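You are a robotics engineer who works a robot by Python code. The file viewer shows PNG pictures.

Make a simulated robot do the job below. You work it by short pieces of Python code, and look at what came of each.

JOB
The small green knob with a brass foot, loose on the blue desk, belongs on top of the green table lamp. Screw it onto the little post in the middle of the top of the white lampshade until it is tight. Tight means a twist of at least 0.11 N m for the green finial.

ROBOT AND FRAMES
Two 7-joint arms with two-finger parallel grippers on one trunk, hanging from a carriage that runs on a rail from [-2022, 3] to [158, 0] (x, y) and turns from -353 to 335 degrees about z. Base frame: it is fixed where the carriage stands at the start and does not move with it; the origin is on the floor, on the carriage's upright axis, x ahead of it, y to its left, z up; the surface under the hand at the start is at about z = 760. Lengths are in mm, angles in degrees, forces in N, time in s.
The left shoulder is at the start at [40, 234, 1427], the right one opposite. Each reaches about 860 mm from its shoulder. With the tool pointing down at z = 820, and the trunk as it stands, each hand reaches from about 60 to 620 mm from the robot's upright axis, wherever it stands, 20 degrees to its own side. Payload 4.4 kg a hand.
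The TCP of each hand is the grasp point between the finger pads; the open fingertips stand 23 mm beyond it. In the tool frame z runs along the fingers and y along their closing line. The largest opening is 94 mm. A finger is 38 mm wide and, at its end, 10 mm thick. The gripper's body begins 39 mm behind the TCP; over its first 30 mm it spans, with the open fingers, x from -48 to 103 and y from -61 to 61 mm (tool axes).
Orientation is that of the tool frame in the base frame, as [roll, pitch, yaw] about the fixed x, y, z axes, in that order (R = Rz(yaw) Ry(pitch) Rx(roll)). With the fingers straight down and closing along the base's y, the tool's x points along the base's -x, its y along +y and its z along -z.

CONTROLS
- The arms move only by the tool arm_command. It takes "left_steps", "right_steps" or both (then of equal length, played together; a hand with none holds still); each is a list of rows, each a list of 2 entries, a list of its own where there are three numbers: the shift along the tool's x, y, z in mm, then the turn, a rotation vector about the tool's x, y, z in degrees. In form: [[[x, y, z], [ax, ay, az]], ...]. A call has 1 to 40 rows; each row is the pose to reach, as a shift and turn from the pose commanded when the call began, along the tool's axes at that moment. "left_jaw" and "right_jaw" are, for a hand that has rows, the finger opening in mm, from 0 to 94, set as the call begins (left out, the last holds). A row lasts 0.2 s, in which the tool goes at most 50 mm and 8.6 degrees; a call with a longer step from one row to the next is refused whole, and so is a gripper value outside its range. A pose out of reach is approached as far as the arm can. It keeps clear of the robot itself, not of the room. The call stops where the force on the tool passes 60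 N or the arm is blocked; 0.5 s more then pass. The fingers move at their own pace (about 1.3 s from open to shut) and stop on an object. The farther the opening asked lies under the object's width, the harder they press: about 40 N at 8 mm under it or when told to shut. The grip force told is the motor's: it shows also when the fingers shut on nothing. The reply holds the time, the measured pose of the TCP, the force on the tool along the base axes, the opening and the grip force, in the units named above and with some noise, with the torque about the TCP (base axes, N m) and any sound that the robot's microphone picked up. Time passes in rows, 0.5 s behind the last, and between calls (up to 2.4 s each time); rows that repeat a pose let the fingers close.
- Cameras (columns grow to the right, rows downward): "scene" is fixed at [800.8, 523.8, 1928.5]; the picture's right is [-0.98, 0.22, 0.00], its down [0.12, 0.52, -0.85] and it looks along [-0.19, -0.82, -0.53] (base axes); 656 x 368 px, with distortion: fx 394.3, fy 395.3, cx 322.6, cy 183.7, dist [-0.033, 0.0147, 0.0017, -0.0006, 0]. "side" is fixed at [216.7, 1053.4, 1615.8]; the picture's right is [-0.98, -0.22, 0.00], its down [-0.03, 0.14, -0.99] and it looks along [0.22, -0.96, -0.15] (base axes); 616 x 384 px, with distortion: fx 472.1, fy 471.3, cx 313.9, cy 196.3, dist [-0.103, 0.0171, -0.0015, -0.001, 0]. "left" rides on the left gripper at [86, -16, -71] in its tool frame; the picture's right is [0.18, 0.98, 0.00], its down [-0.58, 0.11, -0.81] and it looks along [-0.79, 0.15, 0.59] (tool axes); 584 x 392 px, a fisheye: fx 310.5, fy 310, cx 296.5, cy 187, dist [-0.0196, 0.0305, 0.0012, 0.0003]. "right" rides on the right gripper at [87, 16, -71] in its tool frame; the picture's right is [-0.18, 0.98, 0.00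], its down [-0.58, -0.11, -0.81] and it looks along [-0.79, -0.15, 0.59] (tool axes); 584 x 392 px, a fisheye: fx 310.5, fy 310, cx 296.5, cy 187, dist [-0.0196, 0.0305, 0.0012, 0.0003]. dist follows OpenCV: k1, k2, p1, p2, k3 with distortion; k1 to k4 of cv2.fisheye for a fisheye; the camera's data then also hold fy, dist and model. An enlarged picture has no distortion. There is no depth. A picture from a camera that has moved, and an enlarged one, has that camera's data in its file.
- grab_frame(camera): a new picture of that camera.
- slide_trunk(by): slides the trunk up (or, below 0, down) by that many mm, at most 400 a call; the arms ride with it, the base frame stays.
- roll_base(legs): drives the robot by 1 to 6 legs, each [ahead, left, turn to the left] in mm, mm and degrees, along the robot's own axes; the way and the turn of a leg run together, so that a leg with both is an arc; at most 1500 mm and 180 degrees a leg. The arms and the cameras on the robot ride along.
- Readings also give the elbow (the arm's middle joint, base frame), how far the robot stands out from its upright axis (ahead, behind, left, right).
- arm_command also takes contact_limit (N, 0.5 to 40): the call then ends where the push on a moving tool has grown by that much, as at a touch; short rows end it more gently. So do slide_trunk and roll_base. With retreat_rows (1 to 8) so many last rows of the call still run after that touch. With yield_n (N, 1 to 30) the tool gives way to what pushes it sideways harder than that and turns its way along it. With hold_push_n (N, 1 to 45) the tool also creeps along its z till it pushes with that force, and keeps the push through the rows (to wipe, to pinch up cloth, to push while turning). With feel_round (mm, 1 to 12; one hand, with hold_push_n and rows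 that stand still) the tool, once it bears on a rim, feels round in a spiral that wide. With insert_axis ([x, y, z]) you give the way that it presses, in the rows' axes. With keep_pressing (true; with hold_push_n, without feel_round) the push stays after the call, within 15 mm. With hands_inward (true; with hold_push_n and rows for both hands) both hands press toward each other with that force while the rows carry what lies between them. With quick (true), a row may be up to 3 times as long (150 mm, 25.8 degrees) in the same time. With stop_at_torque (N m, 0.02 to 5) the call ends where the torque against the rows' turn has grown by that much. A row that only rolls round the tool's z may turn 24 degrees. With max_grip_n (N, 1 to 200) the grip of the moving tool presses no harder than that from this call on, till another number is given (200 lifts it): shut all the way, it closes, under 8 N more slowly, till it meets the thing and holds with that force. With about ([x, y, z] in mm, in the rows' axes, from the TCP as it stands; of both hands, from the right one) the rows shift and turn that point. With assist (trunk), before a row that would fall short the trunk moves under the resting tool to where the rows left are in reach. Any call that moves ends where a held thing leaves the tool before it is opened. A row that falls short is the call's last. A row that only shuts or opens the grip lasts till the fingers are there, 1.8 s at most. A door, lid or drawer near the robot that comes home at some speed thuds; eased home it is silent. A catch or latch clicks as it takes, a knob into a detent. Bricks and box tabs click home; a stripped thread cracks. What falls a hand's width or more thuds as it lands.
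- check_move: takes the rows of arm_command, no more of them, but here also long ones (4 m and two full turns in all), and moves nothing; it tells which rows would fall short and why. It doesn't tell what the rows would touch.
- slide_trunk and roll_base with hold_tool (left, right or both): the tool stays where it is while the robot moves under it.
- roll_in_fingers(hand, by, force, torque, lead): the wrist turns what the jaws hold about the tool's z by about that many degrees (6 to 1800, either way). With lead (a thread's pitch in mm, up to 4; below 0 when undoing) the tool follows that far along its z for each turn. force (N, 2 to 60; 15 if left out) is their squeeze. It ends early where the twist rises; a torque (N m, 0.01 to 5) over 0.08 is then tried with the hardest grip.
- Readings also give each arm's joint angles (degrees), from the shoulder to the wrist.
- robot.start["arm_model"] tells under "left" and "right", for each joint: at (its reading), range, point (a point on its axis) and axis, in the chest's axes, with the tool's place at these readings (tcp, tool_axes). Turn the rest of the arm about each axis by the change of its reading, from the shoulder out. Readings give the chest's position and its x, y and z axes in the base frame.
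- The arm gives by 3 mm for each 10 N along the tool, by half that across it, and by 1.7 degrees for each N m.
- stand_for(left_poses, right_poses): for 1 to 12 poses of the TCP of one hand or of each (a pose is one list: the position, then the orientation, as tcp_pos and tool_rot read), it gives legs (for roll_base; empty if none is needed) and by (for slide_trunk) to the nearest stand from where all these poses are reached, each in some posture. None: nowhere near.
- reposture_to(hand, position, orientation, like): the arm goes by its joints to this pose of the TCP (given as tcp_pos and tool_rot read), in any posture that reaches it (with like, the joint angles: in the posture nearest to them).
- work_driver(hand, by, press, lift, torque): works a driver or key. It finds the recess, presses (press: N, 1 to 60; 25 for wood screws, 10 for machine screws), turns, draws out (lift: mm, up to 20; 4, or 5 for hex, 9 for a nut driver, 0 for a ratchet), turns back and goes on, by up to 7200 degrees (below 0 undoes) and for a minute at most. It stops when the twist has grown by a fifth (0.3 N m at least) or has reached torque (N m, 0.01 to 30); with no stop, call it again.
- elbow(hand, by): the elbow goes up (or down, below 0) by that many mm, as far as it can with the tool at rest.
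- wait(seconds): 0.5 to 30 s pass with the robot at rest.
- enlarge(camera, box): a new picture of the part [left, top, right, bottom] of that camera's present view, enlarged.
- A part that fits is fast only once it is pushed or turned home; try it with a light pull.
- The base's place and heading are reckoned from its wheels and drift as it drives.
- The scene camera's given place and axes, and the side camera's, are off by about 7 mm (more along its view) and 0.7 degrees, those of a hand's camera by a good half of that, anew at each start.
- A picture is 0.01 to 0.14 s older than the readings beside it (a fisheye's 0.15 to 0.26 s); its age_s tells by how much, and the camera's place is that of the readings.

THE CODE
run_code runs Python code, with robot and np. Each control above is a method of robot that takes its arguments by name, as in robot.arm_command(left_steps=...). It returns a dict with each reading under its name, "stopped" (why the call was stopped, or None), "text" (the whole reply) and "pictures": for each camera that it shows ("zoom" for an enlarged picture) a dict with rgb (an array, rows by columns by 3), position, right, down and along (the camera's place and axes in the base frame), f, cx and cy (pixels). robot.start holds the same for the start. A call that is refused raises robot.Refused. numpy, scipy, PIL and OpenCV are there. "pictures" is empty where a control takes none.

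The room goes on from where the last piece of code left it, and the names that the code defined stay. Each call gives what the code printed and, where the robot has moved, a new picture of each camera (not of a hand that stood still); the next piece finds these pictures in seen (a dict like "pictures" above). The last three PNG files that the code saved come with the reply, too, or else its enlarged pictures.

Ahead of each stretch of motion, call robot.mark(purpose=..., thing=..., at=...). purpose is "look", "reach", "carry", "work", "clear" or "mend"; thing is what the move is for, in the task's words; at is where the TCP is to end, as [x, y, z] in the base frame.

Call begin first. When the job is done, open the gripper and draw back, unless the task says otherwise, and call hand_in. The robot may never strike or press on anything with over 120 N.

Request:
begin()

```text
The code runs in /workdir/runs/start0.
t: 0.0
left_tcp_pos: [518.4, -4.1, 1692.1]
left_tool_rot: [-179.8, 0.1, -179.9]
left_ft_force: [-0.3, 0.8, -0.3]
left_ft_torque: [-0.01, 0.02, 0.0]
left_finger_gap: 94.2
left_finger_force: 0.0
left_joint angles: [137.6, -4.2, -108.8, 37.1, -43.3, 115.2, -136.0]
left_elbow: [296.9, 177.1, 1696.1]
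right_tcp_pos: [348.7, -371.2, 1688.7]
right_tool_rot: [180.0, 0.0, 179.9]
right_ft_force: [-0.1, 0.0, 0.5]
right_ft_torque: [0.01, 0.02, 0.0]
right_finger_gap: 94.0
right_finger_force: 0.0
right_joint angles: [0.0, 138.2, 30.5, 89.7, 142.3, -109.9, 23.6]
right_elbow: [62.1, -470.3, 1717.2]
trunk travel left (down, up): [-564.0, 206.0]
robot x, y, heading: [-2.0, -1.6, 0.3]
stands out: [573.0, 94.0, 296.0, 554.0]
chest position: [-0.5, 0.4, 1425.9]
chest axes: [[1.0, 0.0, 0.0], [0.0, 1.0, 0.0], [0.0, 0.0, 1.0]]
at 0 s; pictures: scene, right, left, side
```

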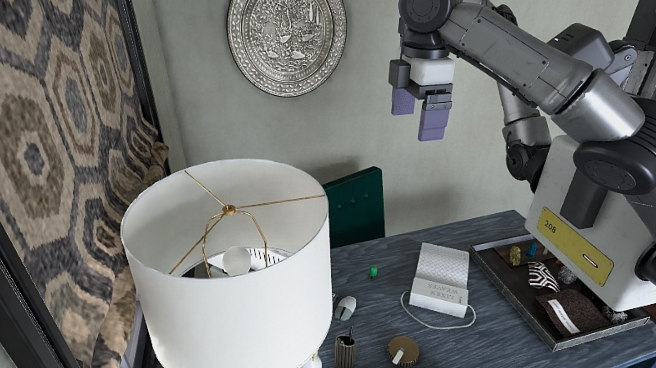

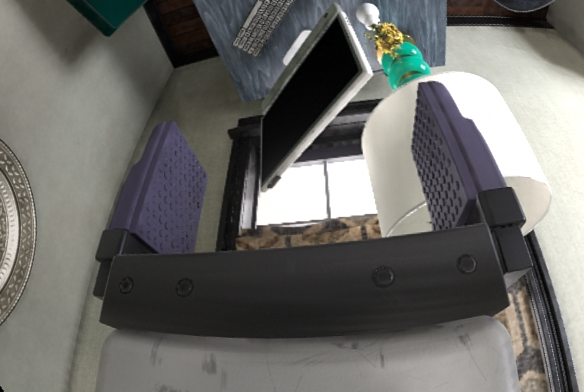

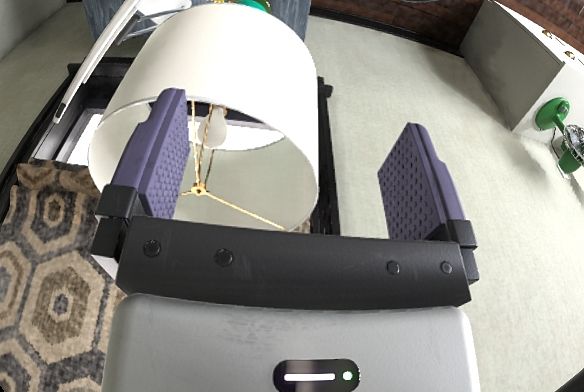

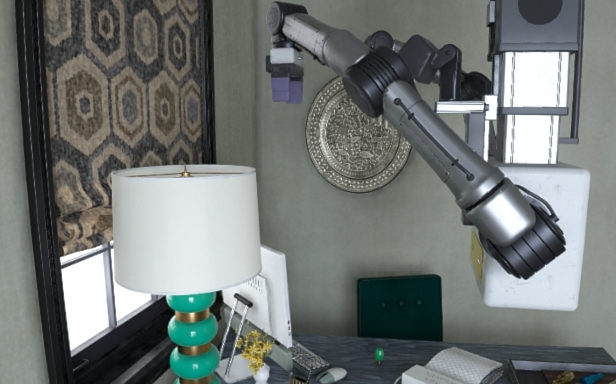

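```python
import json
s=robot.start
print(s.keys())
for k,v in s['pictures'].items():
    print(k,{a:(b if a!='rgb' else b.shape) for a,b in v.items()})
print(json.dumps(s['arm_model'],default=lambda o:np.array(o).tolist()))
z1=robot.enlarge(camera='scene',box=[344,252,404,292])
z2=robot.enlarge(camera='side',box=[349,336,409,376])
print({a:(b if a!='rgb' else b.shape) for a,b in z1['pictures']['zoom'].items()})
print(z1['text'])
```

```text
dict_keys(['stopped', 'text', 't', 'left_tcp_pos', 'left_tool_rot', 'left_ft_force', 'left_ft_torque', 'left_finger_gap', 'left_finger_force', 'left_joint angles', 'left_elbow', 'right_tcp_pos', 'right_tool_rot', 'right_ft_force', 'right_ft_torque', 'right_finger_gap', 'right_finger_force', 'right_joint angles', 'right_elbow', 'trunk travel left (down, up)', 'robot x, y, heading', 'stands out', 'chest position', 'chest axes', 'pictures', 'arm_model'])
scene {'position': array([ 800.8,  523.8, 1928.5]), 'right': array([-0.9751,  0.2219,  0.    ]), 'down': array([ 0.1183,  0.5198, -0.846 ]), 'along': array([-0.1877, -0.825 , -0.5331]), 'f': 394.3, 'cx': 322.6, 'cy': 183.7, 'fy': 395.3, 'dist': array([-0.033 ,  0.0147,  0.0017, -0.0006,  0.    ]), 'model': 'radial', 'age_s': 0.035, 'rgb': (368, 656, 3)}
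right {'position': array([ 260.7, -354. , 1761.8]), 'right': array([1.846e-01, 9.828e-01, 1.000e-04]), 'down': array([ 0.5816, -0.1092,  0.8061]), 'along': array([ 0.7923, -0.1488, -0.5918]), 'f': 310.5, 'cx': 296.5, 'cy': 187.0, 'fy': 310.0, 'dist': array([-0.0196,  0.0305,  0.0012,  0.0003]), 'model': 'fisheye', 'age_s': 0.163, 'rgb': (392, 584, 3)}
left {'position': array([ 431.3,  -20.8, 1763. ]), 'right': array([-1.854e-01,  9.826e-01, -4.000e-04]), 'down': array([0.579 , 0.1096, 0.8079]), 'along': array([ 0.7939,  0.1496, -0.5893]), 'f': 310.5, 'cx': 296.5, 'cy': 187.0, 'fy': 310.0, 'dist': array([-0.0196,  0.0305,  0.0012,  0.0003]), 'model': 'fisheye', 'age_s': 0.239, 'rgb': (392, 584, 3)}
side {'position': array([ 216.7, 1053.4, 1615.8]), 'right': array([-0.9752, -0.2213,  0.    ]), 'down': array([-0.0322,  0.1418, -0.9894]), 'along': array([ 0.2189, -0.9649, -0.1454]), 'f': 472.1, 'cx': 313.9, 'cy': 196.3, 'fy': 471.3, 'dist': array([-0.103 ,  0.0171, -0.0015, -0.001 ,  0.    ]), 'model': 'radial', 'age_s': 0.034, 'rgb': (384, 616, 3)}
{"left": {"at": [137.64, -4.16, -108.82, 37.05, -43.33, 115.16, -136.05], "range": [[-66.0, 170.0], [-23.0, 147.0], [-147.0, 147.0], [2.0, 144.0], [-164.0, 164.0], [-115.0, 115.0], [-172.0, 172.0]], "point": [[40.0, 161.4, 0.0], [40.0, 234.3, 0.0], [115.5, 226.2, 82.8], [297.7, 177.6, 267.6], [373.5, 134.5, 332.6], [517.8, -4.2, 427.0], [517.9, -4.2, 372.0]], "axis": [[0.0, -1.0, 0.0], [-0.7389, 0.0, 0.6738], [-0.672, 0.0726, -0.7369], [0.7152, 0.3217, -0.6205], [-0.652, 0.6268, -0.4266], [0.693, 0.721, 0.0002], [-0.0012, 0.001, 1.0]], "slides": [false, false, false, false, false, false, false], "tcp": [518.0, -4.3, 265.0], "tool_axes": [[-1.0, -0.0016, -0.0012], [-0.0016, 1.0, -0.001], [0.0012, -0.001, -1.0]]}, "right": {"at": [-0.04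, 138.25, 30.53, 89.69, 142.35, -109.94, 23.62], "range": [[-66.0, 170.0], [-23.0, 147.0], [-147.0, 147.0], [2.0, 144.0], [-164.0, 164.0], [-115.0, 115.0], [-172.0, 172.0]], "point": [[40.0, -161.4, 0.0], [40.0, -234.4, 0.0], [40.1, -309.2, 83.8], [67.2, -471.9, 290.0], [156.8, -453.7, 348.8], [347.5, -370.6, 424.4], [347.5, -370.6, 369.4]], "axis": [[0.0, -1.0, 0.0], [-1.0, 0.0, 0.0008], [0.0006, -0.6659, 0.746], [-0.5076, 0.6426, 0.574], [0.8616, 0.3754, 0.3417], [0.3994, -0.9168, 0.0002], [0.0008, 0.0001, -1.0]], "slides": [false, false, false, false, false, false, false], "tcp": [347.6, -370.6, 262.4], "tool_axes": [[-1.0, 0.0014, -0.0008], [0.0014, 1.0, 0.0001], [0.0008, 0.0001, -1.0]]}}
{'position': array([ 800.8,  523.8, 1928.5]), 'right': array([-0.9751,  0.2219,  0.    ]), 'down': array([ 0.1183,  0.5198, -0.846 ]), 'along': array([-0.1877, -0.825 , -0.5331]), 'f': 3664.7, 'cx': -151.4, 'cy': -633.2, 'age_s': 0.035, 'rgb': (373, 656, 3)}
9.29 times; it has an f, cx and cy of its own
at 0 s; pictures: 002_zoom.png, 003_zoom.png
```

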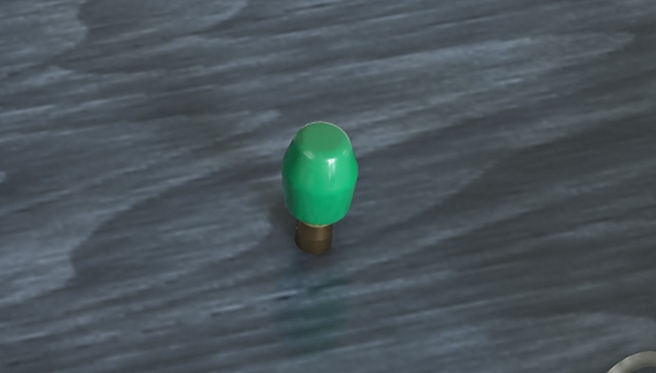

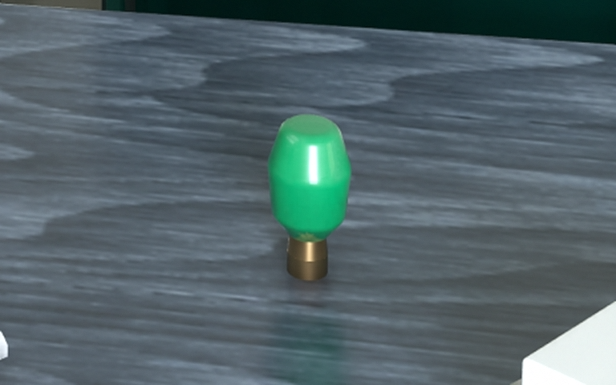

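```python
z3=robot.enlarge(camera='scene',box=[204,192,254,226])
z4=robot.enlarge(camera='side',box=[161,158,211,190])
z5=robot.enlarge(camera='left',box=[170,168,230,208])
for z in (z3,z4,z5): print({a:(b if a!='rgb' else b.shape) for a,b in z['pictures']['zoom'].items()})
```

```text
{'position': array([ 800.8,  523.8, 1928.5]), 'right': array([-0.9751,  0.2219,  0.    ]), 'down': array([ 0.1183,  0.5198, -0.846 ]), 'along': array([-0.1877, -0.825 , -0.5331]), 'f': 4323.6, 'cx': 1356.0, 'cy': -90.1, 'age_s': 0.035, 'rgb': (373, 656, 3)}
{'position': array([ 216.7, 1053.4, 1615.8]), 'right': array([-0.9752, -0.2213,  0.    ]), 'down': array([-0.0322,  0.1418, -0.9894]), 'along': array([ 0.2189, -0.9649, -0.1454]), 'f': 5622.0, 'cx': 1843.2, 'cy': 460.2, 'age_s': 0.034, 'rgb': (385, 616, 3)}
{'position': array([ 431.3,  -20.8, 1763. ]), 'right': array([-1.854e-01,  9.826e-01, -4.000e-04]), 'down': array([0.579 , 0.1096, 0.8079]), 'along': array([ 0.7939,  0.1496, -0.5893]), 'f': 2178.6, 'cx': 1000.9, 'cy': 284.5, 'age_s': 0.239, 'rgb': (584, 584, 3)}
at 0 s; pictures: 004_zoom.png, 005_zoom.png, 006_zoom.png
```

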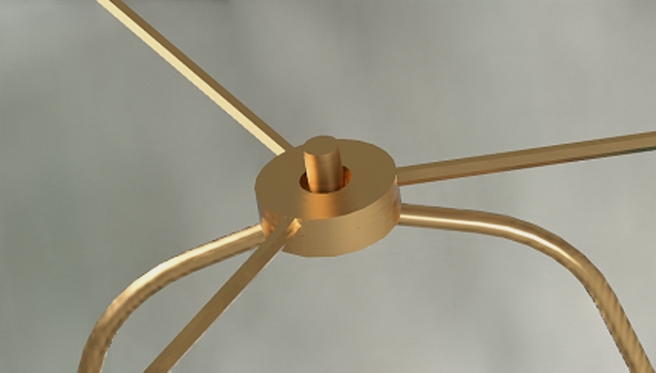

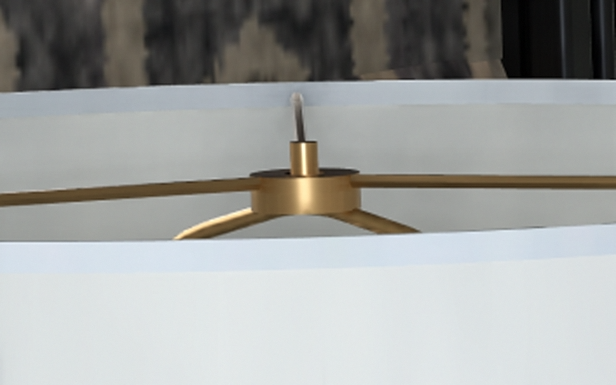

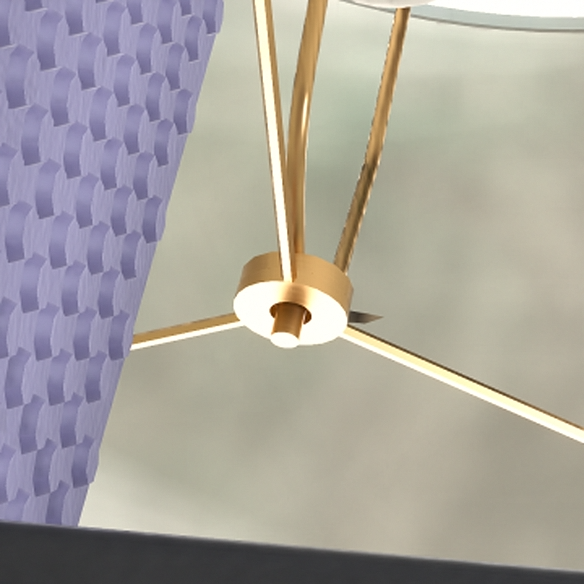

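```python
import cv2
from scipy.spatial.transform import Rotation as Rot
def ray(p,u,v):
    if 'model' in p:
        K=np.array([[p['f'],0,p['cx']],[0,p.get('fy',p['f']),p['cy']],[0,0,1]])
        pt=np.array([[[u,v]]],float)
        if p['model']=='fisheye': q=cv2.fisheye.undistortPoints(pt,K,np.array(p['dist'],float))
        else: q=cv2.undistortPoints(pt,K,np.array(p['dist'],float))
        x,y=q.ravel()
    else:
        x=(u-p['cx'])/p['f']; y=(v-p['cy'])/p['f']
    d=np.array(p['right'])*x+np.array(p['down'])*y+np.array(p['along'])
    return np.array(p['position'],float), d/np.linalg.norm(d)
def tri(rays):
    A=np.zeros((3,3));b=np.zeros(3)
    for o,d in rays:
        M=np.eye(3)-np.outer(d,d);A+=M;b+=M@o
    X=np.linalg.solve(A,b)
    return X,[round(float(np.linalg.norm(np.cross(X-o,d))),2) for o,d in rays],[round(float((X-o)@d),1) for o,d in rays]
def proj(p,X):
    v=np.array(X,float)-p['position']
    c=np.array([v@p['right'],v@p['down'],v@p['along']])
    if 'model' in p:
        K=np.array([[p['f'],0,p['cx']],[0,p.get('fy',p['f']),p['cy']],[0,0,1]])
        if p['model']=='fisheye': q,_=cv2.fisheye.projectPoints(c.reshape(1,1,3),np.zeros(3),np.zeros(3),K,np.array(p['dist'],float))
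        else: q,_=cv2.projectPoints(c.reshape(1,1,3),np.zeros(3),np.zeros(3),K,np.array(p['dist'],float))
        return q.ravel()
    return np.array([p['f']*c[0]/c[2]+p['cx'],p['f']*c[1]/c[2]+p['cy']])
def onz(r,z):
    o,d=r; return o+d*(z-o[2])/d[2]
Z=lambda z:z['pictures']['zoom']
print('post top',tri([ray(Z(z3),320,146),ray(Z(z4),303.5,142),ray(Z(z5),284.5,339)]))
print('post top fixed',tri([ray(Z(z3),320,146),ray(Z(z4),303.5,142)]))
print('hub top',tri([ray(Z(z3),326,179),ray(Z(z4),304.5,173),ray(Z(z5),290.5,313)]))
print('knob top',tri([ray(Z(z1),323,137),ray(Z(z2),310,126)]))
print('knob foot',tri([ray(Z(z1),313,243),ray(Z(z2),307,272)]))
print('knob wide',tri([ray(Z(z1),320,174),ray(Z(z2),309.5,172)]))
for r in (ray(Z(z1),313,243),ray(Z(z2),307,272)): print(onz(r,760))
print(Z(z1)['f'],Z(z2)['f'])
```

```text
post top (array([ 836.46936676, -101.58935923, 1501.02252715]), [3.08, 2.46, 3.05], [758.4, 1315.8, 489.2])
post top fixed (array([ 838.22346061, -105.66915237, 1501.04686486]), [1.92, 1.92], [761.8, 1320.2])
hub top (array([ 836.43271434, -101.57995285, 1494.1130407 ]), [2.98, 2.34, 2.92], [762.3, 1316.4, 492.9])
knob top (array([ 340.84116406, -562.71048433,  809.55899074]), [5.28, 5.28], [1626.1, 1810.3])
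knob foot (array([ 341.08119018, -561.55209759,  747.80163695]), [5.78, 5.78], [1668.3, 1837.6])
knob wide (array([ 341.05805122, -560.68306903,  790.54168053]), [6.05, 6.05], [1637.8, 1817.1])
[ 351.14290367 -544.9567123   760.        ]
[ 335.87381197 -547.56189326  760.        ]
3664.7 4283.4
at 0 s; pictures: none, as the robot has not moved
```

```python
def Rm(rpy): return Rot.from_euler('xyz',rpy,degrees=True).as_matrix()
def row_to(cur_p,cur_R,p,R):
    return [list(map(float,cur_R.T@(np.array(p,float)-cur_p))),list(map(float,np.degrees(Rot.from_matrix(cur_R.T@R).as_rotvec())))]
for yaw in (180,135,-135,90,-90):
    g=[341,-558,797,180,0,yaw]; t=[836,-102,1545,180,0,yaw]; t2=[836,-102,1620,180,0,yaw]
    for nm,ps in (('grasp',[g]),('post',[t,t2]),('both',[g,t,t2])):
        try:
            r=robot.stand_for(right_poses=ps); print(yaw,nm,r['text'] if isinstance(r,dict) else r)
        except Exception as e: print(yaw,nm,'ERR',e)
p0=np.array(s['right_tcp_pos']);R0=Rm(s['right_tool_rot'])
for yaw in (180,135):
    rows=[row_to(p0,R0,[341,-371-187*min(1,(1689-z)/700),z],Rm([180,0,180+(yaw-180)*min(1,(1689-z)/700)])) for z in (1600,1500,1400,1300,1200,1100,1000,900,797)]
    print(robot.check_move(right_steps=rows)['text'])
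```

```text
180 grasp legs: []
by: -200.0
180 post legs: [[150.0, -0.2, 0.0], [0.0, 0.0, 30.0]]
by: 200.0
180 both legs: [[155.0, -0.2, 0.0], [0.0, 0.0, 30.0]]
by: 0.0
135 grasp legs: []
by: -200.0
135 post legs: [[150.0, -0.2, 0.0], [0.0, 0.0, 30.0]]
by: 200.0
135 both legs: [[155.0, -0.2, 0.0], [0.0, 0.0, 30.0]]
by: 0.0
-135 grasp legs: []
by: -200.0
-135 post legs: [[150.0, -0.2, 0.0], [0.0, 0.0, 30.0]]
by: 200.0
-135 both legs: [[155.0, -0.2, 0.0], [0.0, 0.0, 30.0]]
by: 0.0
90 grasp legs: []
by: -200.0
90 post legs: [[150.0, -0.2, 0.0], [0.0, 0.0, 30.0]]
by: 200.0
90 both legs: [[155.0, -0.2, 0.0], [0.0, 0.0, 30.0]]
by: 0.0
-90 grasp legs: []
by: -200.0
-90 post legs: [[150.0, -0.2, 0.0], [0.0, 0.0, 30.0]]
by: 200.0
-90 both legs: [[155.0, -0.2, 0.0], [0.0, 0.0, 30.0]]
by: 0.0
every row is in reach
every row is in reach
at 0 s; pictures: scene, side
```

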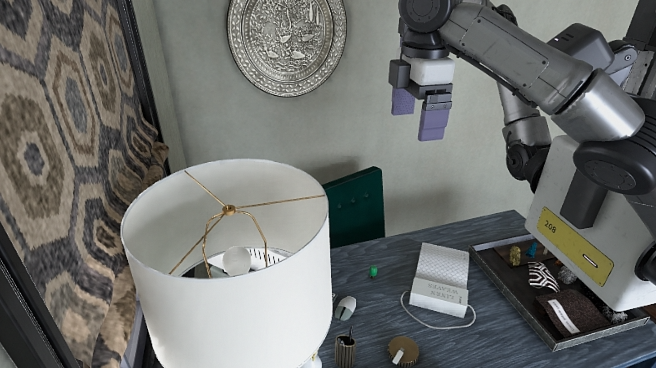

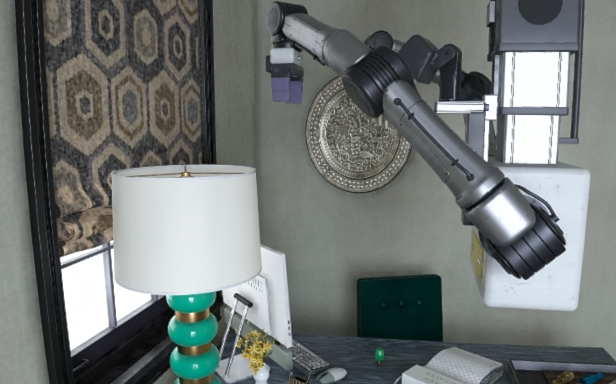

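```python
a=robot.enlarge(camera='scene',box=[290,160,530,368])
b=robot.enlarge(camera='side',box=[200,230,450,384])
c=robot.enlarge(camera='right',box=[190,0,460,200])
```

```text
at 0 s; pictures: 025_zoom.png, 026_zoom.png, 027_zoom.png
```

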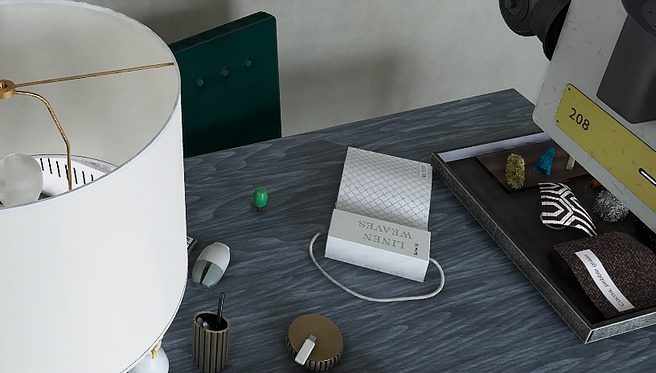

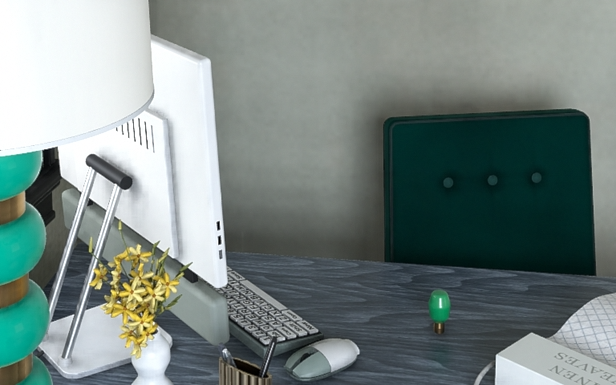

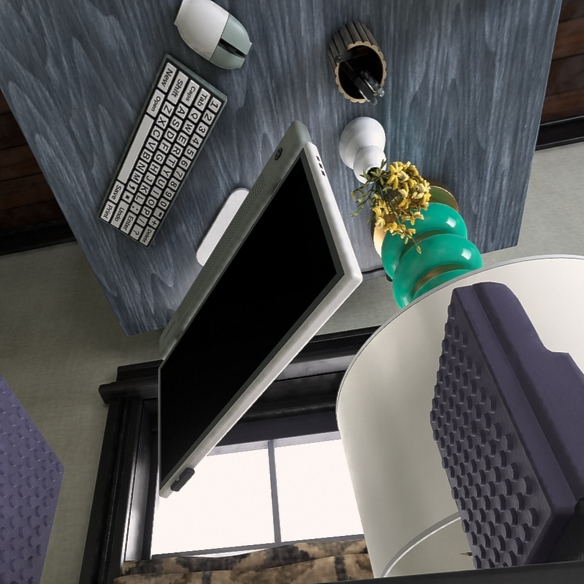

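```python
print('monitor top corner',tri([ray(Z(b),208,58),ray(Z(c),360,278)]))
print('monitor low corner',tri([ray(Z(b),226,340),ray(Z(c),297,123)]))
print('mouse',tri([ray(Z(a),211,263),ray(Z(b),322,358),ray(Z(c),214,32)]))
print('chair top corner',tri([ray(Z(a),272,14),ray(Z(b),586,113)]))
print('book corner',tri([ray(Z(a),334,209),ray(Z(b),530,334)]))
sc=s['pictures']['scene']
for uv in [(121,232),(328,200),(240,159),(200,278)]:
    P=onz(ray(sc,*uv),1497); print(P, np.linalg.norm(P[:2]-[838,-105]))
AM=s['arm_model']
def fk(side,q):
    m=AM[side];T=np.eye(4);pts=[];axs=[]
    for i in range(7):
        ax=np.array(m['axis'][i]);ax=ax/np.linalg.norm(ax);pt=np.array(m['point'][i])
        pts.append(T[:3,:3]@pt+T[:3,3]);axs.append(T[:3,:3]@ax)
        R=Rot.from_rotvec(ax*np.radians(q[i]-m['at'][i])).as_matrix()
        Ti=np.eye(4);Ti[:3,:3]=R;Ti[:3,3]=pt-R@pt
        T=T@Ti
    p=T[:3,:3]@np.array(m['tcp'])+T[:3,3]
    R=T[:3,:3]@np.array(m['tool_axes']).T
    return p,R,np.array(pts),np.array(axs)
def ik(side,q,p,R,it=60,center=0.0):
    q=np.array(q,float);rg=np.array(AM[side]['range'])
    for k in range(it):
        pp,RR,pts,axs=fk(side,q)
        e=np.r_[(p-pp)/300,Rot.from_matrix(R@RR.T).as_rotvec()]
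        J=np.vstack([np.cross(axs,pp-pts).T/300,axs.T])
        Jp=J.T@np.linalg.inv(J@J.T+1e-4*np.eye(6))
        dq=Jp@e
        if center and k<it-10:
            g=-((q-rg.mean(1))/(rg[:,1]-rg[:,0])*2)**5
            dq+=(np.eye(7)-Jp@J)@g*center
        q=np.clip(q+np.degrees(np.clip(dq,-.2,.2)),rg[:,0],rg[:,1])
    pp,RR,pts,axs=fk(side,q)
    return q,np.linalg.norm(p-pp),pts
def tochest(p,R,base,h):
    Rb=Rm([0,0,base[2]]);return Rb.T@(np.array(p,float)-[base[0],base[1],h]),Rb.T@R
np.set_printoptions(precision=1,suppress=True,linewidth=200)
q=s['right_joint angles']
for z in range(1689,790,-68):
    f=min(1,(1689-z)/700)
    p,R=tochest([341,-371-187*f,z],Rm([180,0,180]),(0,0,0),1426)
    q,e,pts=ik('right',q,p,R,center=0.01);print(z,q,round(e,1),pts[3]+[0,0,1426])
```

```text
monitor top corner (array([ 610.46981735, -268.4573915 , 1240.1235887 ]), [2.46, 2.46], [1429.5, 633.9])
monitor low corner (array([ 598.63893208, -301.59272877,  846.47241259]), [1.66, 1.66], [1604.3, 977.1])
mouse (array([ 493.13340325, -411.34197558,  772.37186153]), [8.7, 5.12, 5.45], [1518.5, 1712.7, 1018.0])
chair top corner (array([  113.05184606, -1139.39515811,   918.87246768]), [9.94, 9.94], [2063.6, 2303.2])
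book corner (array([ 206.18299737, -470.94396023,  809.08280564]), [3.65, 3.65], [1611.3, 1724.7])
[1023.55151258  -69.45262862 1497.        ] 188.9258569752885
[ 651.76222721  -84.37123248 1497.        ] 187.37677034124854
[ 809.28184833 -288.81428402 1497.        ] 186.04414327469001
[ 885.74393319   72.05636793 1497.        ] 183.38058943342676
1689 [   0.2  137.    32.    90.5  141.9 -111.1   24.9] 0.0 [  65.4 -477.8 1711.2]
1621 [   2.2  129.6   28.1  101.7  136.8 -105.    27.7] 0.0 [  58.  -513.7 1676.8]
1553 [  4.2 122.7  22.2 110.6 130.4 -99.8  29.6] 0.0 [  53.4 -543.3 1639.6]
1485 [  6.6 116.   14.3 117.3 122.8 -95.5  30.7] 0.0 [  50.5 -567.7 1599.3]
1417 [ 10.3 109.4   3.8 121.8 113.9 -91.8  31.1] 0.0 [  48.1 -586.9 1556. ]
1349 [ 16.9 104.3 -11.2 123.9 104.8 -87.4  30.1] 0.0 [  44.2 -598.8 1518. ]
1281 [ 19.  102.9 -24.9 123.5  97.3 -78.8  27.9] 0.0 [  43.7 -602.4 1502.4]
1213 [ 16.2 100.3 -32.9 120.6  90.3 -70.9  26.2] 0.0 [  51.3 -605.9 1481.5]
1145 [ 12.6  95.4 -37.8 115.3  83.8 -65.1  24.3] 0.0 [  60.6 -609.1 1447.3]
1077 [  9.8  88.9 -40.9 107.9  78.4 -60.9  21.4] 0.0 [  68.  -608.5 1403. ]
1009 [  8.2  81.4 -43.   98.2  74.4 -57.6  16.7] 0.0 [  73.7 -601.5 1352.8]
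941 [  8.1  72.8 -44.7  88.2  70.4 -54.9  12.5] 0.0 [  80.6 -585.7 1298.7]
873 [  9.2  63.7 -46.3  76.2  67.7 -51.8   7.1] 0.0 [  91.1 -560.2 1245.8]
805 [ 11.7  53.7 -47.4  60.3  67.5 -47.7  -1.6] 0.0 [ 109.4 -522.6 1195. ]
at 0 s; pictures: none, as the robot has not moved
```

```python
f1=robot.enlarge(camera='right',box=[90,110,240,270])
f2=robot.enlarge(camera='right',box=[380,70,540,240])
f3=robot.enlarge(camera='right',box=[85,60,545,350])
for z in (f1,f2,f3): print({a:(b if a!='rgb' else b.shape) for a,b in z['pictures']['zoom'].items()})
print(f1.keys())
```

```text
{'position': array([ 260.7, -354. , 1761.8]), 'right': array([0.2, 1. , 0. ]), 'down': array([ 0.6, -0.1,  0.8]), 'along': array([ 0.8, -0.1, -0.6]), 'f': 930.4, 'cx': 754.4, 'cy': 280.4, 'age_s': 0.163, 'rgb': (584, 584, 3)}
{'position': array([ 260.7, -354. , 1761.8]), 'right': array([0.2, 1. , 0. ]), 'down': array([ 0.6, -0.1,  0.8]), 'along': array([ 0.8, -0.1, -0.6]), 'f': 743.1, 'cx': -206.1, 'cy': 400.0, 'age_s': 0.163, 'rgb': (584, 584, 3)}
{'position': array([ 260.7, -354. , 1761.8]), 'right': array([0.2, 1. , 0. ]), 'down': array([ 0.6, -0.1,  0.8]), 'along': array([ 0.8, -0.1, -0.6]), 'f': 280.3, 'cx': 256.5, 'cy': 263.9, 'age_s': 0.163, 'rgb': (584, 584, 3)}
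dict_keys(['stopped', 'text', '3.00 times; it has an f, cx and cy of its own', 'pictures'])
at 0 s; pictures: 028_zoom.png, 029_zoom.png, 030_zoom.png
```

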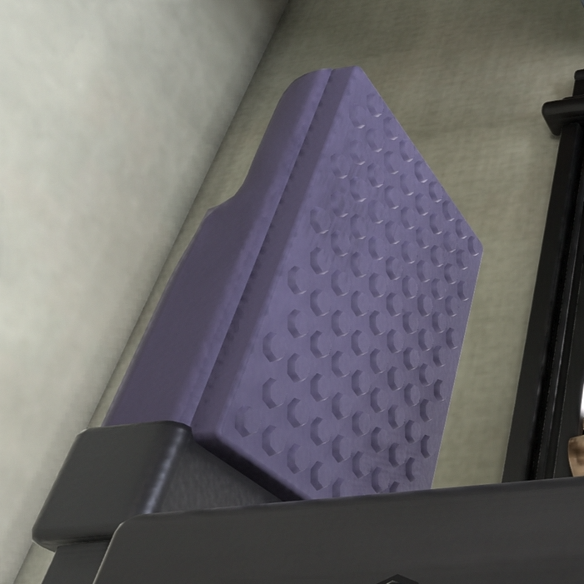

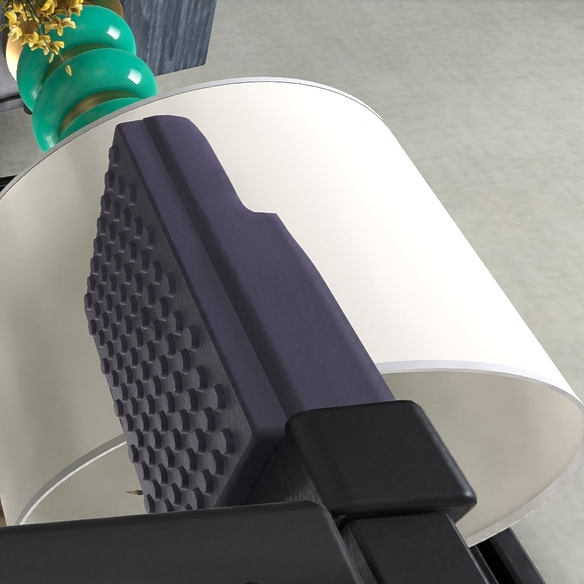

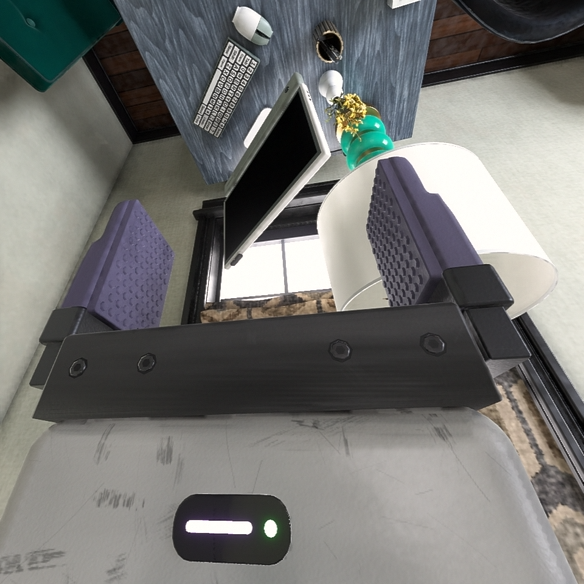

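```python
from scipy.optimize import least_squares
np.set_printoptions(precision=2,suppress=True,linewidth=200)
pr=s['pictures']['right']
Rc=np.array([pr['right'],pr['down'],pr['along']]).T
print('cam in tool',R0.T@(pr['position']-p0)); 
with np.printoptions(precision=4): print((R0.T@Rc).T)
pl=s['pictures']['left'];Rl=Rm(s['left_tool_rot'])
print('left cam in tool',Rl.T@(pl['position']-s['left_tcp_pos']))
with np.printoptions(precision=4): print((Rl.T@np.array([pl['right'],pl['down'],pl['along']]).T).T)
Rct=R0.T@Rc; tct=np.array([86.7,16.2,-71.3])
def cdir(p,u,v):
    o,d=ray(p,u,v); return np.array([d@p['right'],d@p['down'],d@p['along']])
pairs=[((f1,359,66),(f2,117,124)),((f1,483,248),(f2,87,303)),((f1,331,69),(f2,143,118)),((f1,209,210),(f2,277,213)),
((f3,77.5,368),(f3,433,344)),((f3,146,363),(f3,340,349)),((f3,33,418),(f3,500,401))]
D=[(cdir(Z(l[0]),*l[1:]),cdir(Z(r_[0]),*r_[1:])) for l,r_ in pairs]
for (dl,dr),yy in zip(D[:2],(48,48)):
    for d,y in ((dl,-yy),(dr,yy)):
        d=Rct@d; print(tct+d*(y-tct[1])/d[1])
def res(x):
    t=tct+x[:3];R=Rot.from_rotvec(np.radians(x[3:6])).as_matrix()@Rct
    out=list(x[:3]/3)+list(x[3:6]/0.3)
    P=x[6:].reshape(-1,3)
    for (dl,dr),X in zip(D,P):
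        for d,XX in ((dl,X*[1,-1,1]),(dr,X)):
            v=XX-t;v/=np.linalg.norm(v);out+=list((v-R@d)/0.002)
    out+=[(P[0,1]-48)/0.5,(P[1,1]-P[0,1])/0.2,(P[0,0]+P[1,0])/0.5,(P[0,2]-23)/0.7,(P[1,2]-P[0,2])/0.3]
    return np.array(out)
x0=np.r_[np.zeros(6),np.array([[19,48,23],[-19,48,23],[19,52,23],[19,60,0],[30,45,-45],[30,25,-45],[35,55,-55]]).ravel()]
fit=least_squares(res,x0);print(fit.x[:6],fit.cost);print(fit.x[6:].reshape(-1,3))
print(np.sqrt(np.diag(np.linalg.inv(fit.jac.T@fit.jac)))[:6])
```

```text
cam in tool [ 88.03  17.05 -73.1 ]
[[-0.1829  0.9831 -0.0001]
 [-0.5818 -0.1082 -0.8061]
 [-0.7926 -0.1474  0.5918]]
left cam in tool [ 87.01 -16.8  -70.99]
[[ 0.1837  0.9829 -0.0034]
 [-0.5806  0.1058 -0.8073]
 [-0.7931  0.1503  0.5902]]
[ 17.69 -48.    21.1 ]
[21.52 48.   17.23]
[-20.53 -48.    21.16]
[-11.91  48.    15.83]
[-0.67 -0.84  2.61 -0.22  0.04  0.46] 5.160446518514875
[[ 18.41  48.18  22.86]
 [-18.4   48.24  22.82]
 [ 19.77  50.87  21.37]
 [ 19.11  60.28   0.4 ]
 [ 27.58  38.88 -49.12]
 [ 27.63  21.39 -48.95]
 [ 27.12  45.96 -59.34]]
[1.02 0.45 1.17 0.11 0.28 0.15]
at 0 s; pictures: none, as the robot has not moved
```

```python
for i in range(4):
    g=robot.grab_frame(camera='right');print(g['pictures']['right']['position'],g['pictures']['right']['along'].tolist(),g['text'])
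CAL=fit.x[:6].copy()
```

```text
[ 260.7 -354.  1761.8] [0.7923, -0.1488, -0.5918] taken
[ 260.7 -354.  1761.8] [0.7923, -0.1488, -0.5918] taken
[ 260.7 -354.  1761.8] [0.7923, -0.1488, -0.5918] taken
[ 260.7 -354.  1761.8] [0.7923, -0.1488, -0.5918] taken
at 0 s; pictures: none, as the robot has not moved
```

```python
qg=q.copy()
for base,h in (((155,0,30),1626),((155,0,30),1560),((155,0,20),1626),((155,0,40),1626)):
  for yw in (180,210):
    q=qg.copy()
    for z in range(805,1400,60):
        f=(z-805)/600
        p,R=tochest([341+60*f,-558+130*f,z],Rm([180,0,180]),(0,0,0),1426)
        q,e,pts=ik('right',q,p,R,center=0.01)
    pa,Ra=p,R
    pb,Rb=tochest([836,-102,1545],Rm([180,0,yw]),base,h)
    for f in np.linspace(0,1,6):
        R=Ra@Rot.from_rotvec(Rot.from_matrix(Ra.T@Rb).as_rotvec()*f).as_matrix()
        q,e,pts=ik('right',q,pa+(pb-pa)*f,R,center=0.01)
    print(base,h,yw,pb,q,round(e,1),Rm([0,0,base[2]])@pts[3]+[base[0],0,h])
def ease(n):
    t=np.arange(1,n+1)/n; return t*t*(3-2*t)
def path_rows(cp,cR,pts,Rs): return [row_to(cp,cR,p,R) for p,R in zip(pts,Rs)]
def bez(P,t):
    P=[np.array(p,float) for p in P]
    while len(P)>1: P=[a*(1-t)+b*t for a,b in zip(P[:-1],P[1:])]
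    return P[0]
def slerp(Ra,Rb,f): return Ra@Rot.from_rotvec(Rot.from_matrix(Ra.T@Rb).as_rotvec()*f).as_matrix()
cp=np.array([347.8,-370.7,1689.5]);cR=Rm([180,0,180])
tgt=np.array([341,-556,880.])
ts=ease(28)
pts_=[bez([cp,[346,-430,1420],[341,-556,1150],tgt],t) for t in ts]
rows=path_rows(cp,cR,pts_,[cR]*len(ts))
print(np.linalg.norm(np.diff([cp]+pts_,axis=0),axis=1).max())
print(robot.check_move(right_steps=rows)['text'])
```

```text
(155, 0, 30) 1626 180 [ 538.76 -428.83  -81.  ] [  82.23   60.46  -65.54   89.71   85.9  -107.64   57.79] 0.0 [ 643.97 -348.37 1610.6 ]
(155, 0, 30) 1626 210 [ 538.76 -428.83  -81.  ] [  82.31   60.48  -65.65   89.71   85.94 -107.59   27.79] 0.0 [ 643.95 -348.45 1610.83]
(155, 0, 30) 1560 180 [ 538.76 -428.83  -15.  ] [  93.93   59.07  -71.46   86.11   90.61 -111.99   57.5 ] 0.0 [ 647.57 -339.61 1584.91]
(155, 0, 30) 1560 210 [ 538.76 -428.83  -15.  ] [  93.91   59.07  -71.44   86.11   90.6  -112.     27.5 ] 0.0 [ 647.58 -339.6  1584.86]
(155, 0, 20) 1626 180 [ 605.04 -328.76  -81.  ] [  87.68   44.96  -72.52   79.62   85.4  -105.26   53.8 ] 0.0 [ 625.04 -337.48 1623.85]
(155, 0, 20) 1626 210 [ 605.04 -328.76  -81.  ] [  87.8    44.98  -72.73   79.62   85.51 -105.16   23.8 ] 0.0 [ 624.99 -337.62 1624.34]
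(155, 0, 40) 1626 180 [ 456.11 -515.87  -81.  ] [  71.27   76.1   -54.02   97.74   87.87 -108.17   59.9 ] 0.0 [ 653.72 -354.16 1606.71]
(155, 0, 40) 1626 210 [ 456.11 -515.87  -81.  ] [  71.24   76.1   -53.98   97.74   87.86 -108.18   29.89] 0.0 [ 653.73 -354.15 1606.65]
45.126683133565905
every row is in reach
at 0 s; pictures: scene, side
```

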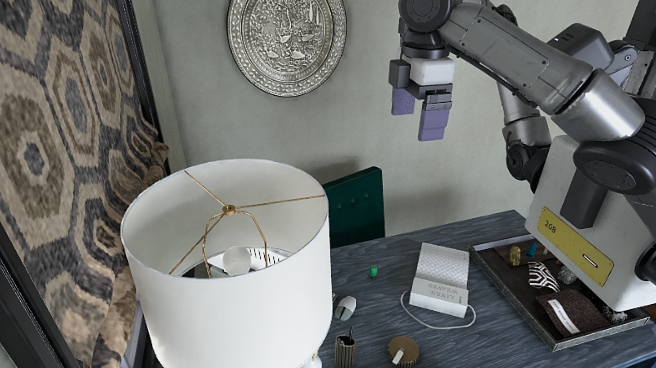

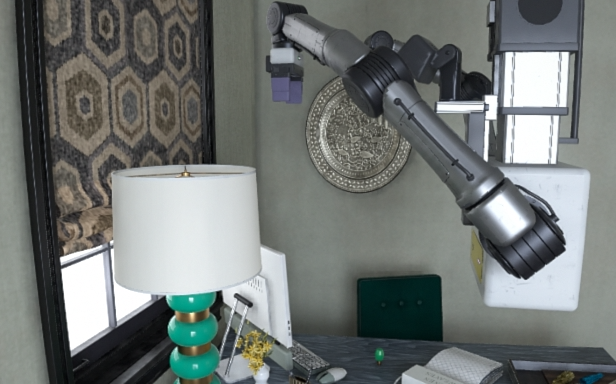

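```python
tgt=np.array([341,-556,872.])
pts_=[bez([cp,[346,-430,1420],[341,-556,1150],tgt],t) for t in ts]
rows=path_rows(cp,cR,pts_,[cR]*len(ts))
robot.mark(purpose='reach',thing='small green knob with a brass foot',at=tgt.tolist())
r1=robot.arm_command(right_steps=rows,right_jaw=60)
print(r1['text'])
cp=tgt.copy()
```

```text
t: 6.0
left_tcp_pos: [518.4, -4.2, 1692.0]
left_tool_rot: [-179.8, 0.1, -179.9]
left_ft_force: [0.7, 0.3, 0.5]
left_ft_torque: [0.0, 0.0, 0.0]
left_finger_gap: 94.2
left_finger_force: 0.2
left_joint angles: [137.6, -4.2, -108.8, 37.1, -43.3, 115.2, -136.0]
left_elbow: [296.9, 177.1, 1696.1]
right_tcp_pos: [342.5, -556.7, 872.7]
right_tool_rot: [180.0, 0.1, 179.9]
right_ft_force: [0.3, -0.5, -0.5]
right_ft_torque: [-0.01, -0.02, -0.02]
right_finger_gap: 59.8
right_finger_force: 0.0
right_joint angles: [9.4, 63.4, -46.5, 75.9, 67.5, -51.7, 7.2]
right_elbow: [95.2, -558.0, 1246.3]
right joints allow a turn about the tool's z of: [270.0, -180.0]
trunk travel left (down, up): [-564.0, 206.0]
robot x, y, heading: [-2.0, -1.6, 0.3]
stands out: [573.0, 94.0, 296.0, 638.0]
chest position: [-0.5, 0.4, 1425.9]
chest axes: [[1.0, 0.0, 0.0], [0.0, 1.0, 0.0], [0.0, 0.0, 1.0]]
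at 6 s; pictures: scene, right, side
```

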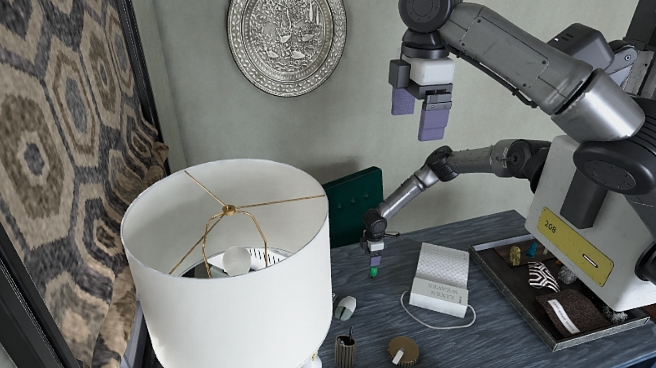

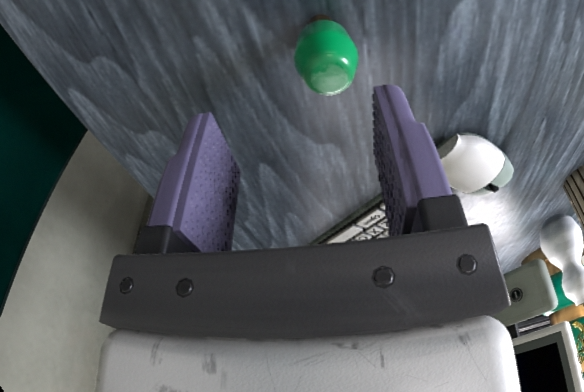

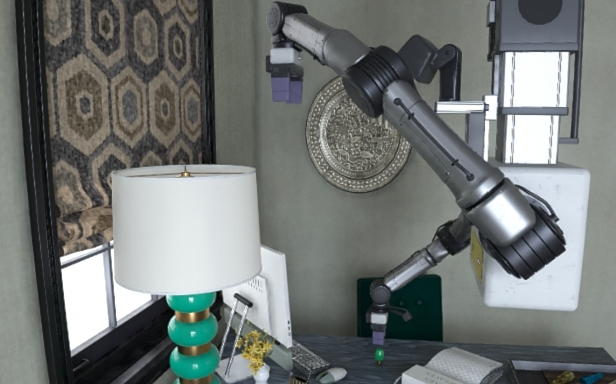

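```python
g1=robot.enlarge(camera='scene',box=[334,238,414,286])
g2=robot.enlarge(camera='side',box=[339,320,419,370])
g3=robot.enlarge(camera='right',box=[275,5,380,105])
for z in (g1,g2,g3): print({a:(b if a!='rgb' else b.shape) for a,b in z['pictures']['zoom'].items()})
```

```text
{'position': array([ 800.8,  523.8, 1928.5]), 'right': array([-0.98,  0.22,  0.  ]), 'down': array([ 0.12,  0.52, -0.85]), 'along': array([-0.19, -0.82, -0.53]), 'f': 3052.8, 'cx': -71.4, 'cy': -419.2, 'age_s': 0.047, 'rgb': (373, 656, 3)}
{'position': array([ 216.7, 1053.4, 1615.8]), 'right': array([-0.98, -0.22,  0.  ]), 'down': array([-0.03,  0.14, -0.99]), 'along': array([ 0.22, -0.96, -0.15]), 'f': 3442.5, 'cx': -176.4, 'cy': -911.7, 'age_s': 0.046, 'rgb': (385, 616, 3)}
{'position': array([ 255.6, -540.6,  943.6]), 'right': array([0.19, 0.98, 0.  ]), 'down': array([ 0.58, -0.11,  0.81]), 'along': array([ 0.79, -0.15, -0.59]), 'f': 1404.0, 'cx': 126.2, 'cy': 965.2, 'age_s': 0.176, 'rgb': (584, 584, 3)}
at 6 s; pictures: 039_zoom.png, 040_zoom.png, 041_zoom.png
```

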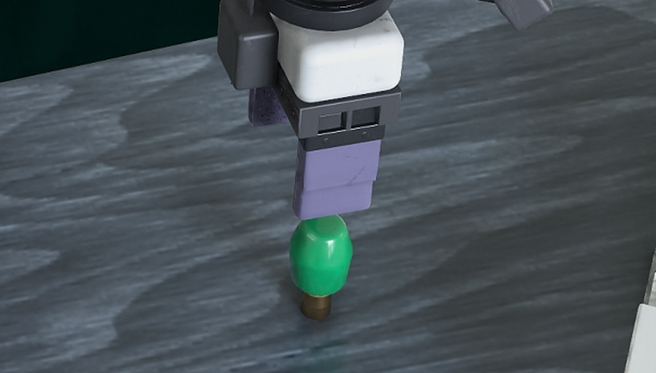

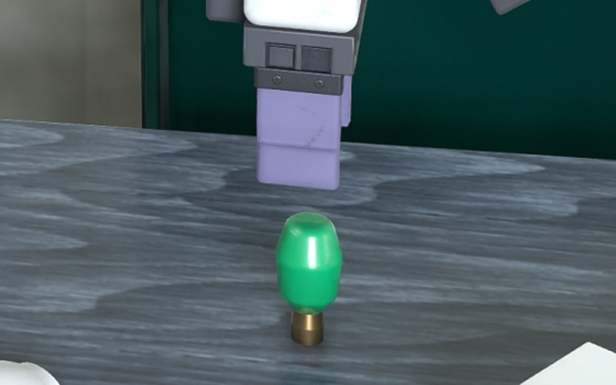

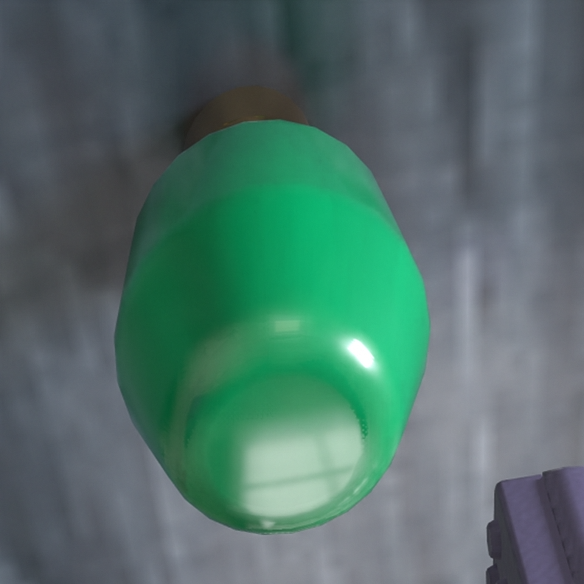

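```python
g4=robot.enlarge(camera='right',box=[155,100,265,210])
g5=robot.enlarge(camera='right',box=[345,72,455,182])
```

```text
at 6 s; pictures: 042_zoom.png, 043_zoom.png
```

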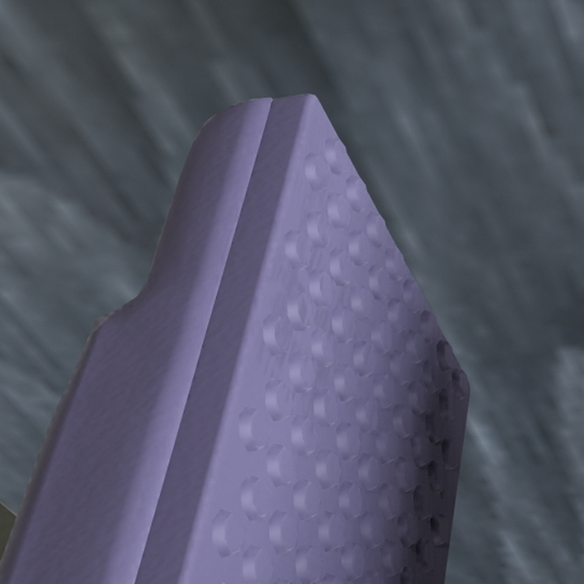

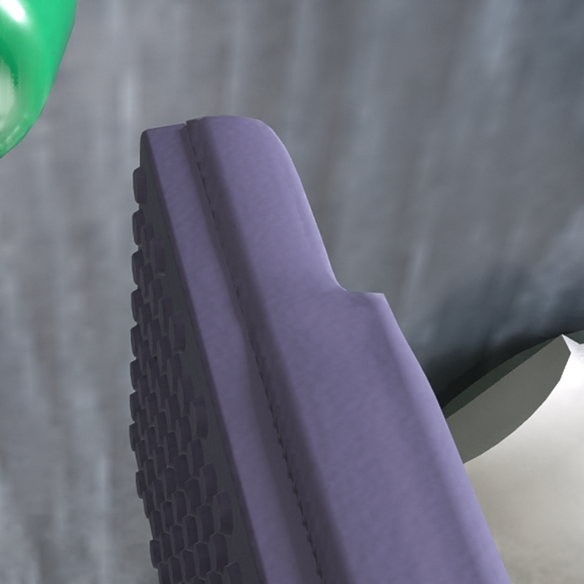

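```python
from PIL import Image, ImageDraw
D2=[(cdir(Z(g4),314,94),cdir(Z(g5),142,131)),(cdir(Z(g4),470,383),None),(cdir(Z(g4),272,98),cdir(Z(g5),186,123)),(cdir(Z(g4),96,322),cdir(Z(g5),384,293))]
def res2(x):
    out=list(res(x))
    t=tct+x[:3];R=Rot.from_rotvec(np.radians(x[3:6])).as_matrix()@Rct
    P=x[6:].reshape(-1,3)
    for (dl,dr),X in zip(D2,P):
        X=X-[0,17.05,0]
        for d,XX in ((dl,X*[1,-1,1]),(dr,X)):
            if d is None: continue
            v=XX-t;v/=np.linalg.norm(v);out+=list((v-R@d)/0.002)
    return np.array(out)
fit2=least_squares(res2,fit.x,loss='soft_l1');print(fit2.x[:6],fit2.cost);print(fit2.x[6:].reshape(-1,3))
CAL=fit2.x[:6].copy()
def handcam(p,tp,tR,cal=None):
    cal=CAL if cal is None else cal
    q_=dict(p);R=tR@Rot.from_rotvec(np.radians(cal[3:6])).as_matrix()@Rct
    q_['position']=np.array(tp)+tR@(tct+cal[:3]);q_['right'],q_['down'],q_['along']=R.T
    return q_
def fixcam(p,c):
    q_=dict(p);R=Rot.from_rotvec(np.radians(c[3:6])).as_matrix()
    q_['position']=p['position']+c[:3]
    for k in ('right','down','along'): q_[k]=R@p[k]
    return q_
def projN(p,X):
    v=np.asarray(X,float)-p['position'];zc=v@p['along']
    return np.stack([p['f']*(v@p['right'])/zc+p['cx'],p['f']*(v@p['down'])/zc+p['cy']],-1)
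def green(p,seed):
    im=p['rgb'].astype(int);m=((im[...,1]-im[...,0]>28)&(im[...,1]-im[...,2]>12)).astype(np.uint8)
    n,l=cv2.connectedComponents(m);mm=(l==l[seed[1],seed[0]]).astype(np.uint8)
    mm=cv2.morphologyEx(mm,cv2.MORPH_OPEN,np.ones((3,3),np.uint8))
    ys,xs=np.nonzero(mm);return cv2.convexHull(np.c_[xs,ys].astype(np.int32))[:,0].astype(float)
ang=np.linspace(0,2*np.pi,48,endpoint=False);NN=np.c_[np.cos(ang),np.sin(ang)]
H=[green(Z(z1),(320,200)),green(Z(z2),(310,205)),green(Z(g3),(280,250))]
SUP=[(h@NN.T).max(0)+0.5 for h in H]
def circ(c,r,R=np.eye(3)): return np.array(c)+r*np.c_[NN,np.zeros(len(NN))]@R.T
TP=np.array([342.3,-556.5,872.5]);TR=Rm([180,0.05,179.9])
def model(x):
    cx,cy,zw,rw,h1,r1_,h2,r2,h3,r3,h4,r4=x[:12]
    return np.vstack([circ([cx,cy,zw+h],r) for h,r in ((0,rw),(h1,r1_),(h2,r2),(h3,r3),(h4,r4))])
def res3(x):
    cs,cd=x[12:18],x[18:24]
    M=model(x);out=[]
    for cam,S,w in zip((fixcam(Z(z1),cs),fixcam(Z(z2),cd),handcam(Z(g3),TP,TR)),SUP,(1.5,1.5,3)):
        out+=list(((projN(cam,M)@NN.T).max(0)-S)/w)
    tip=TP+TR@[0,38.5,22]
    out+=list((projN(fixcam(Z(g1),cs),tip)-[333,213.5])/1.5)+list((projN(fixcam(Z(g2),cd),tip)-[298,186.5])/1.5)
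    out+=list(cs[:3]/6)+list(cs[3:]/.5)+list(cd[:3]/6)+list(cd[3:]/.5)
    out+=list((x[4:12]-x00[4:12])/10)
    return np.array(out)
x00=np.r_[341,-558,795,16.5,20,11,-18,14,-25,8,22,8,np.zeros(12)]
fit3=least_squares(res3,x00,loss='soft_l1');print(fit3.x,fit3.cost)
print(np.sqrt(np.diag(np.linalg.inv(fit3.jac.T@fit3.jac)))[:12])
cs,cd=fit3.x[12:18],fit3.x[18:24]
print('foot',tri([ray(fixcam(Z(z1),cs),313,243),ray(fixcam(Z(z2),cd),307,271)]))
print('top',tri([ray(fixcam(Z(z1),cs),323,137),ray(fixcam(Z(z2),cd),310,126),ray(handcam(Z(g3),TP,TR),283,437)]))
def draw(cam,curves,name,sc=1):
    im=Image.fromarray(cam['rgb']).resize((cam['rgb'].shape[1]*sc,cam['rgb'].shape[0]*sc),Image.BICUBIC);d=ImageDraw.Draw(im)
    for C in curves:
        for u,v in (projN(cam,C)+.5)*sc-.5: d.ellipse([u-1,v-1,u+1,v+1],fill=(255,0,0))
    if name: im.save(name)
    return im
K=fit3.x
for cam,nm,k in zip((fixcam(Z(z1),cs),fixcam(Z(z2),cd),handcam(Z(g3),TP,TR)),('a.png','b.png','c.png'),(2,2,1)):
    draw(cam,[model(K),circ([K[0],K[1],760],8)],nm,k)
```

```text
[-0.78 -0.58  2.82 -0.17  0.02  0.53] 5.0557619430352485
[[ 18.41  48.09  22.89]
 [-18.4   48.14  22.87]
 [ 19.26  51.15  22.02]
 [ 18.94  60.38   0.58]
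 [ 27.01  39.21 -48.78]
 [ 26.96  21.6  -48.58]
 [ 26.57  46.33 -59.09]]
[ 337.33 -540.83  803.37   16.22   14.88   11.74  -20.28   13.69  -27.05    8.02   16.95   10.09   -3.74    0.89    1.23    0.     -0.12   -0.62    1.06   -3.13   -1.54    0.13    0.      0.03] 12.817867287694478
[0.39 0.07 0.93 0.12 0.88 0.34 0.88 0.24 1.06 0.93 1.02 0.88]
foot (array([ 337.52, -540.46,  759.36]), [0.54, 0.54], [1647.9, 1809.9])
top (array([ 337.06, -541.14,  820.18]), [0.44, 0.19, 0.52], [1605.8, 1782.5, 145.2])
at 6 s; pictures: a.png, b.png, c.png
```

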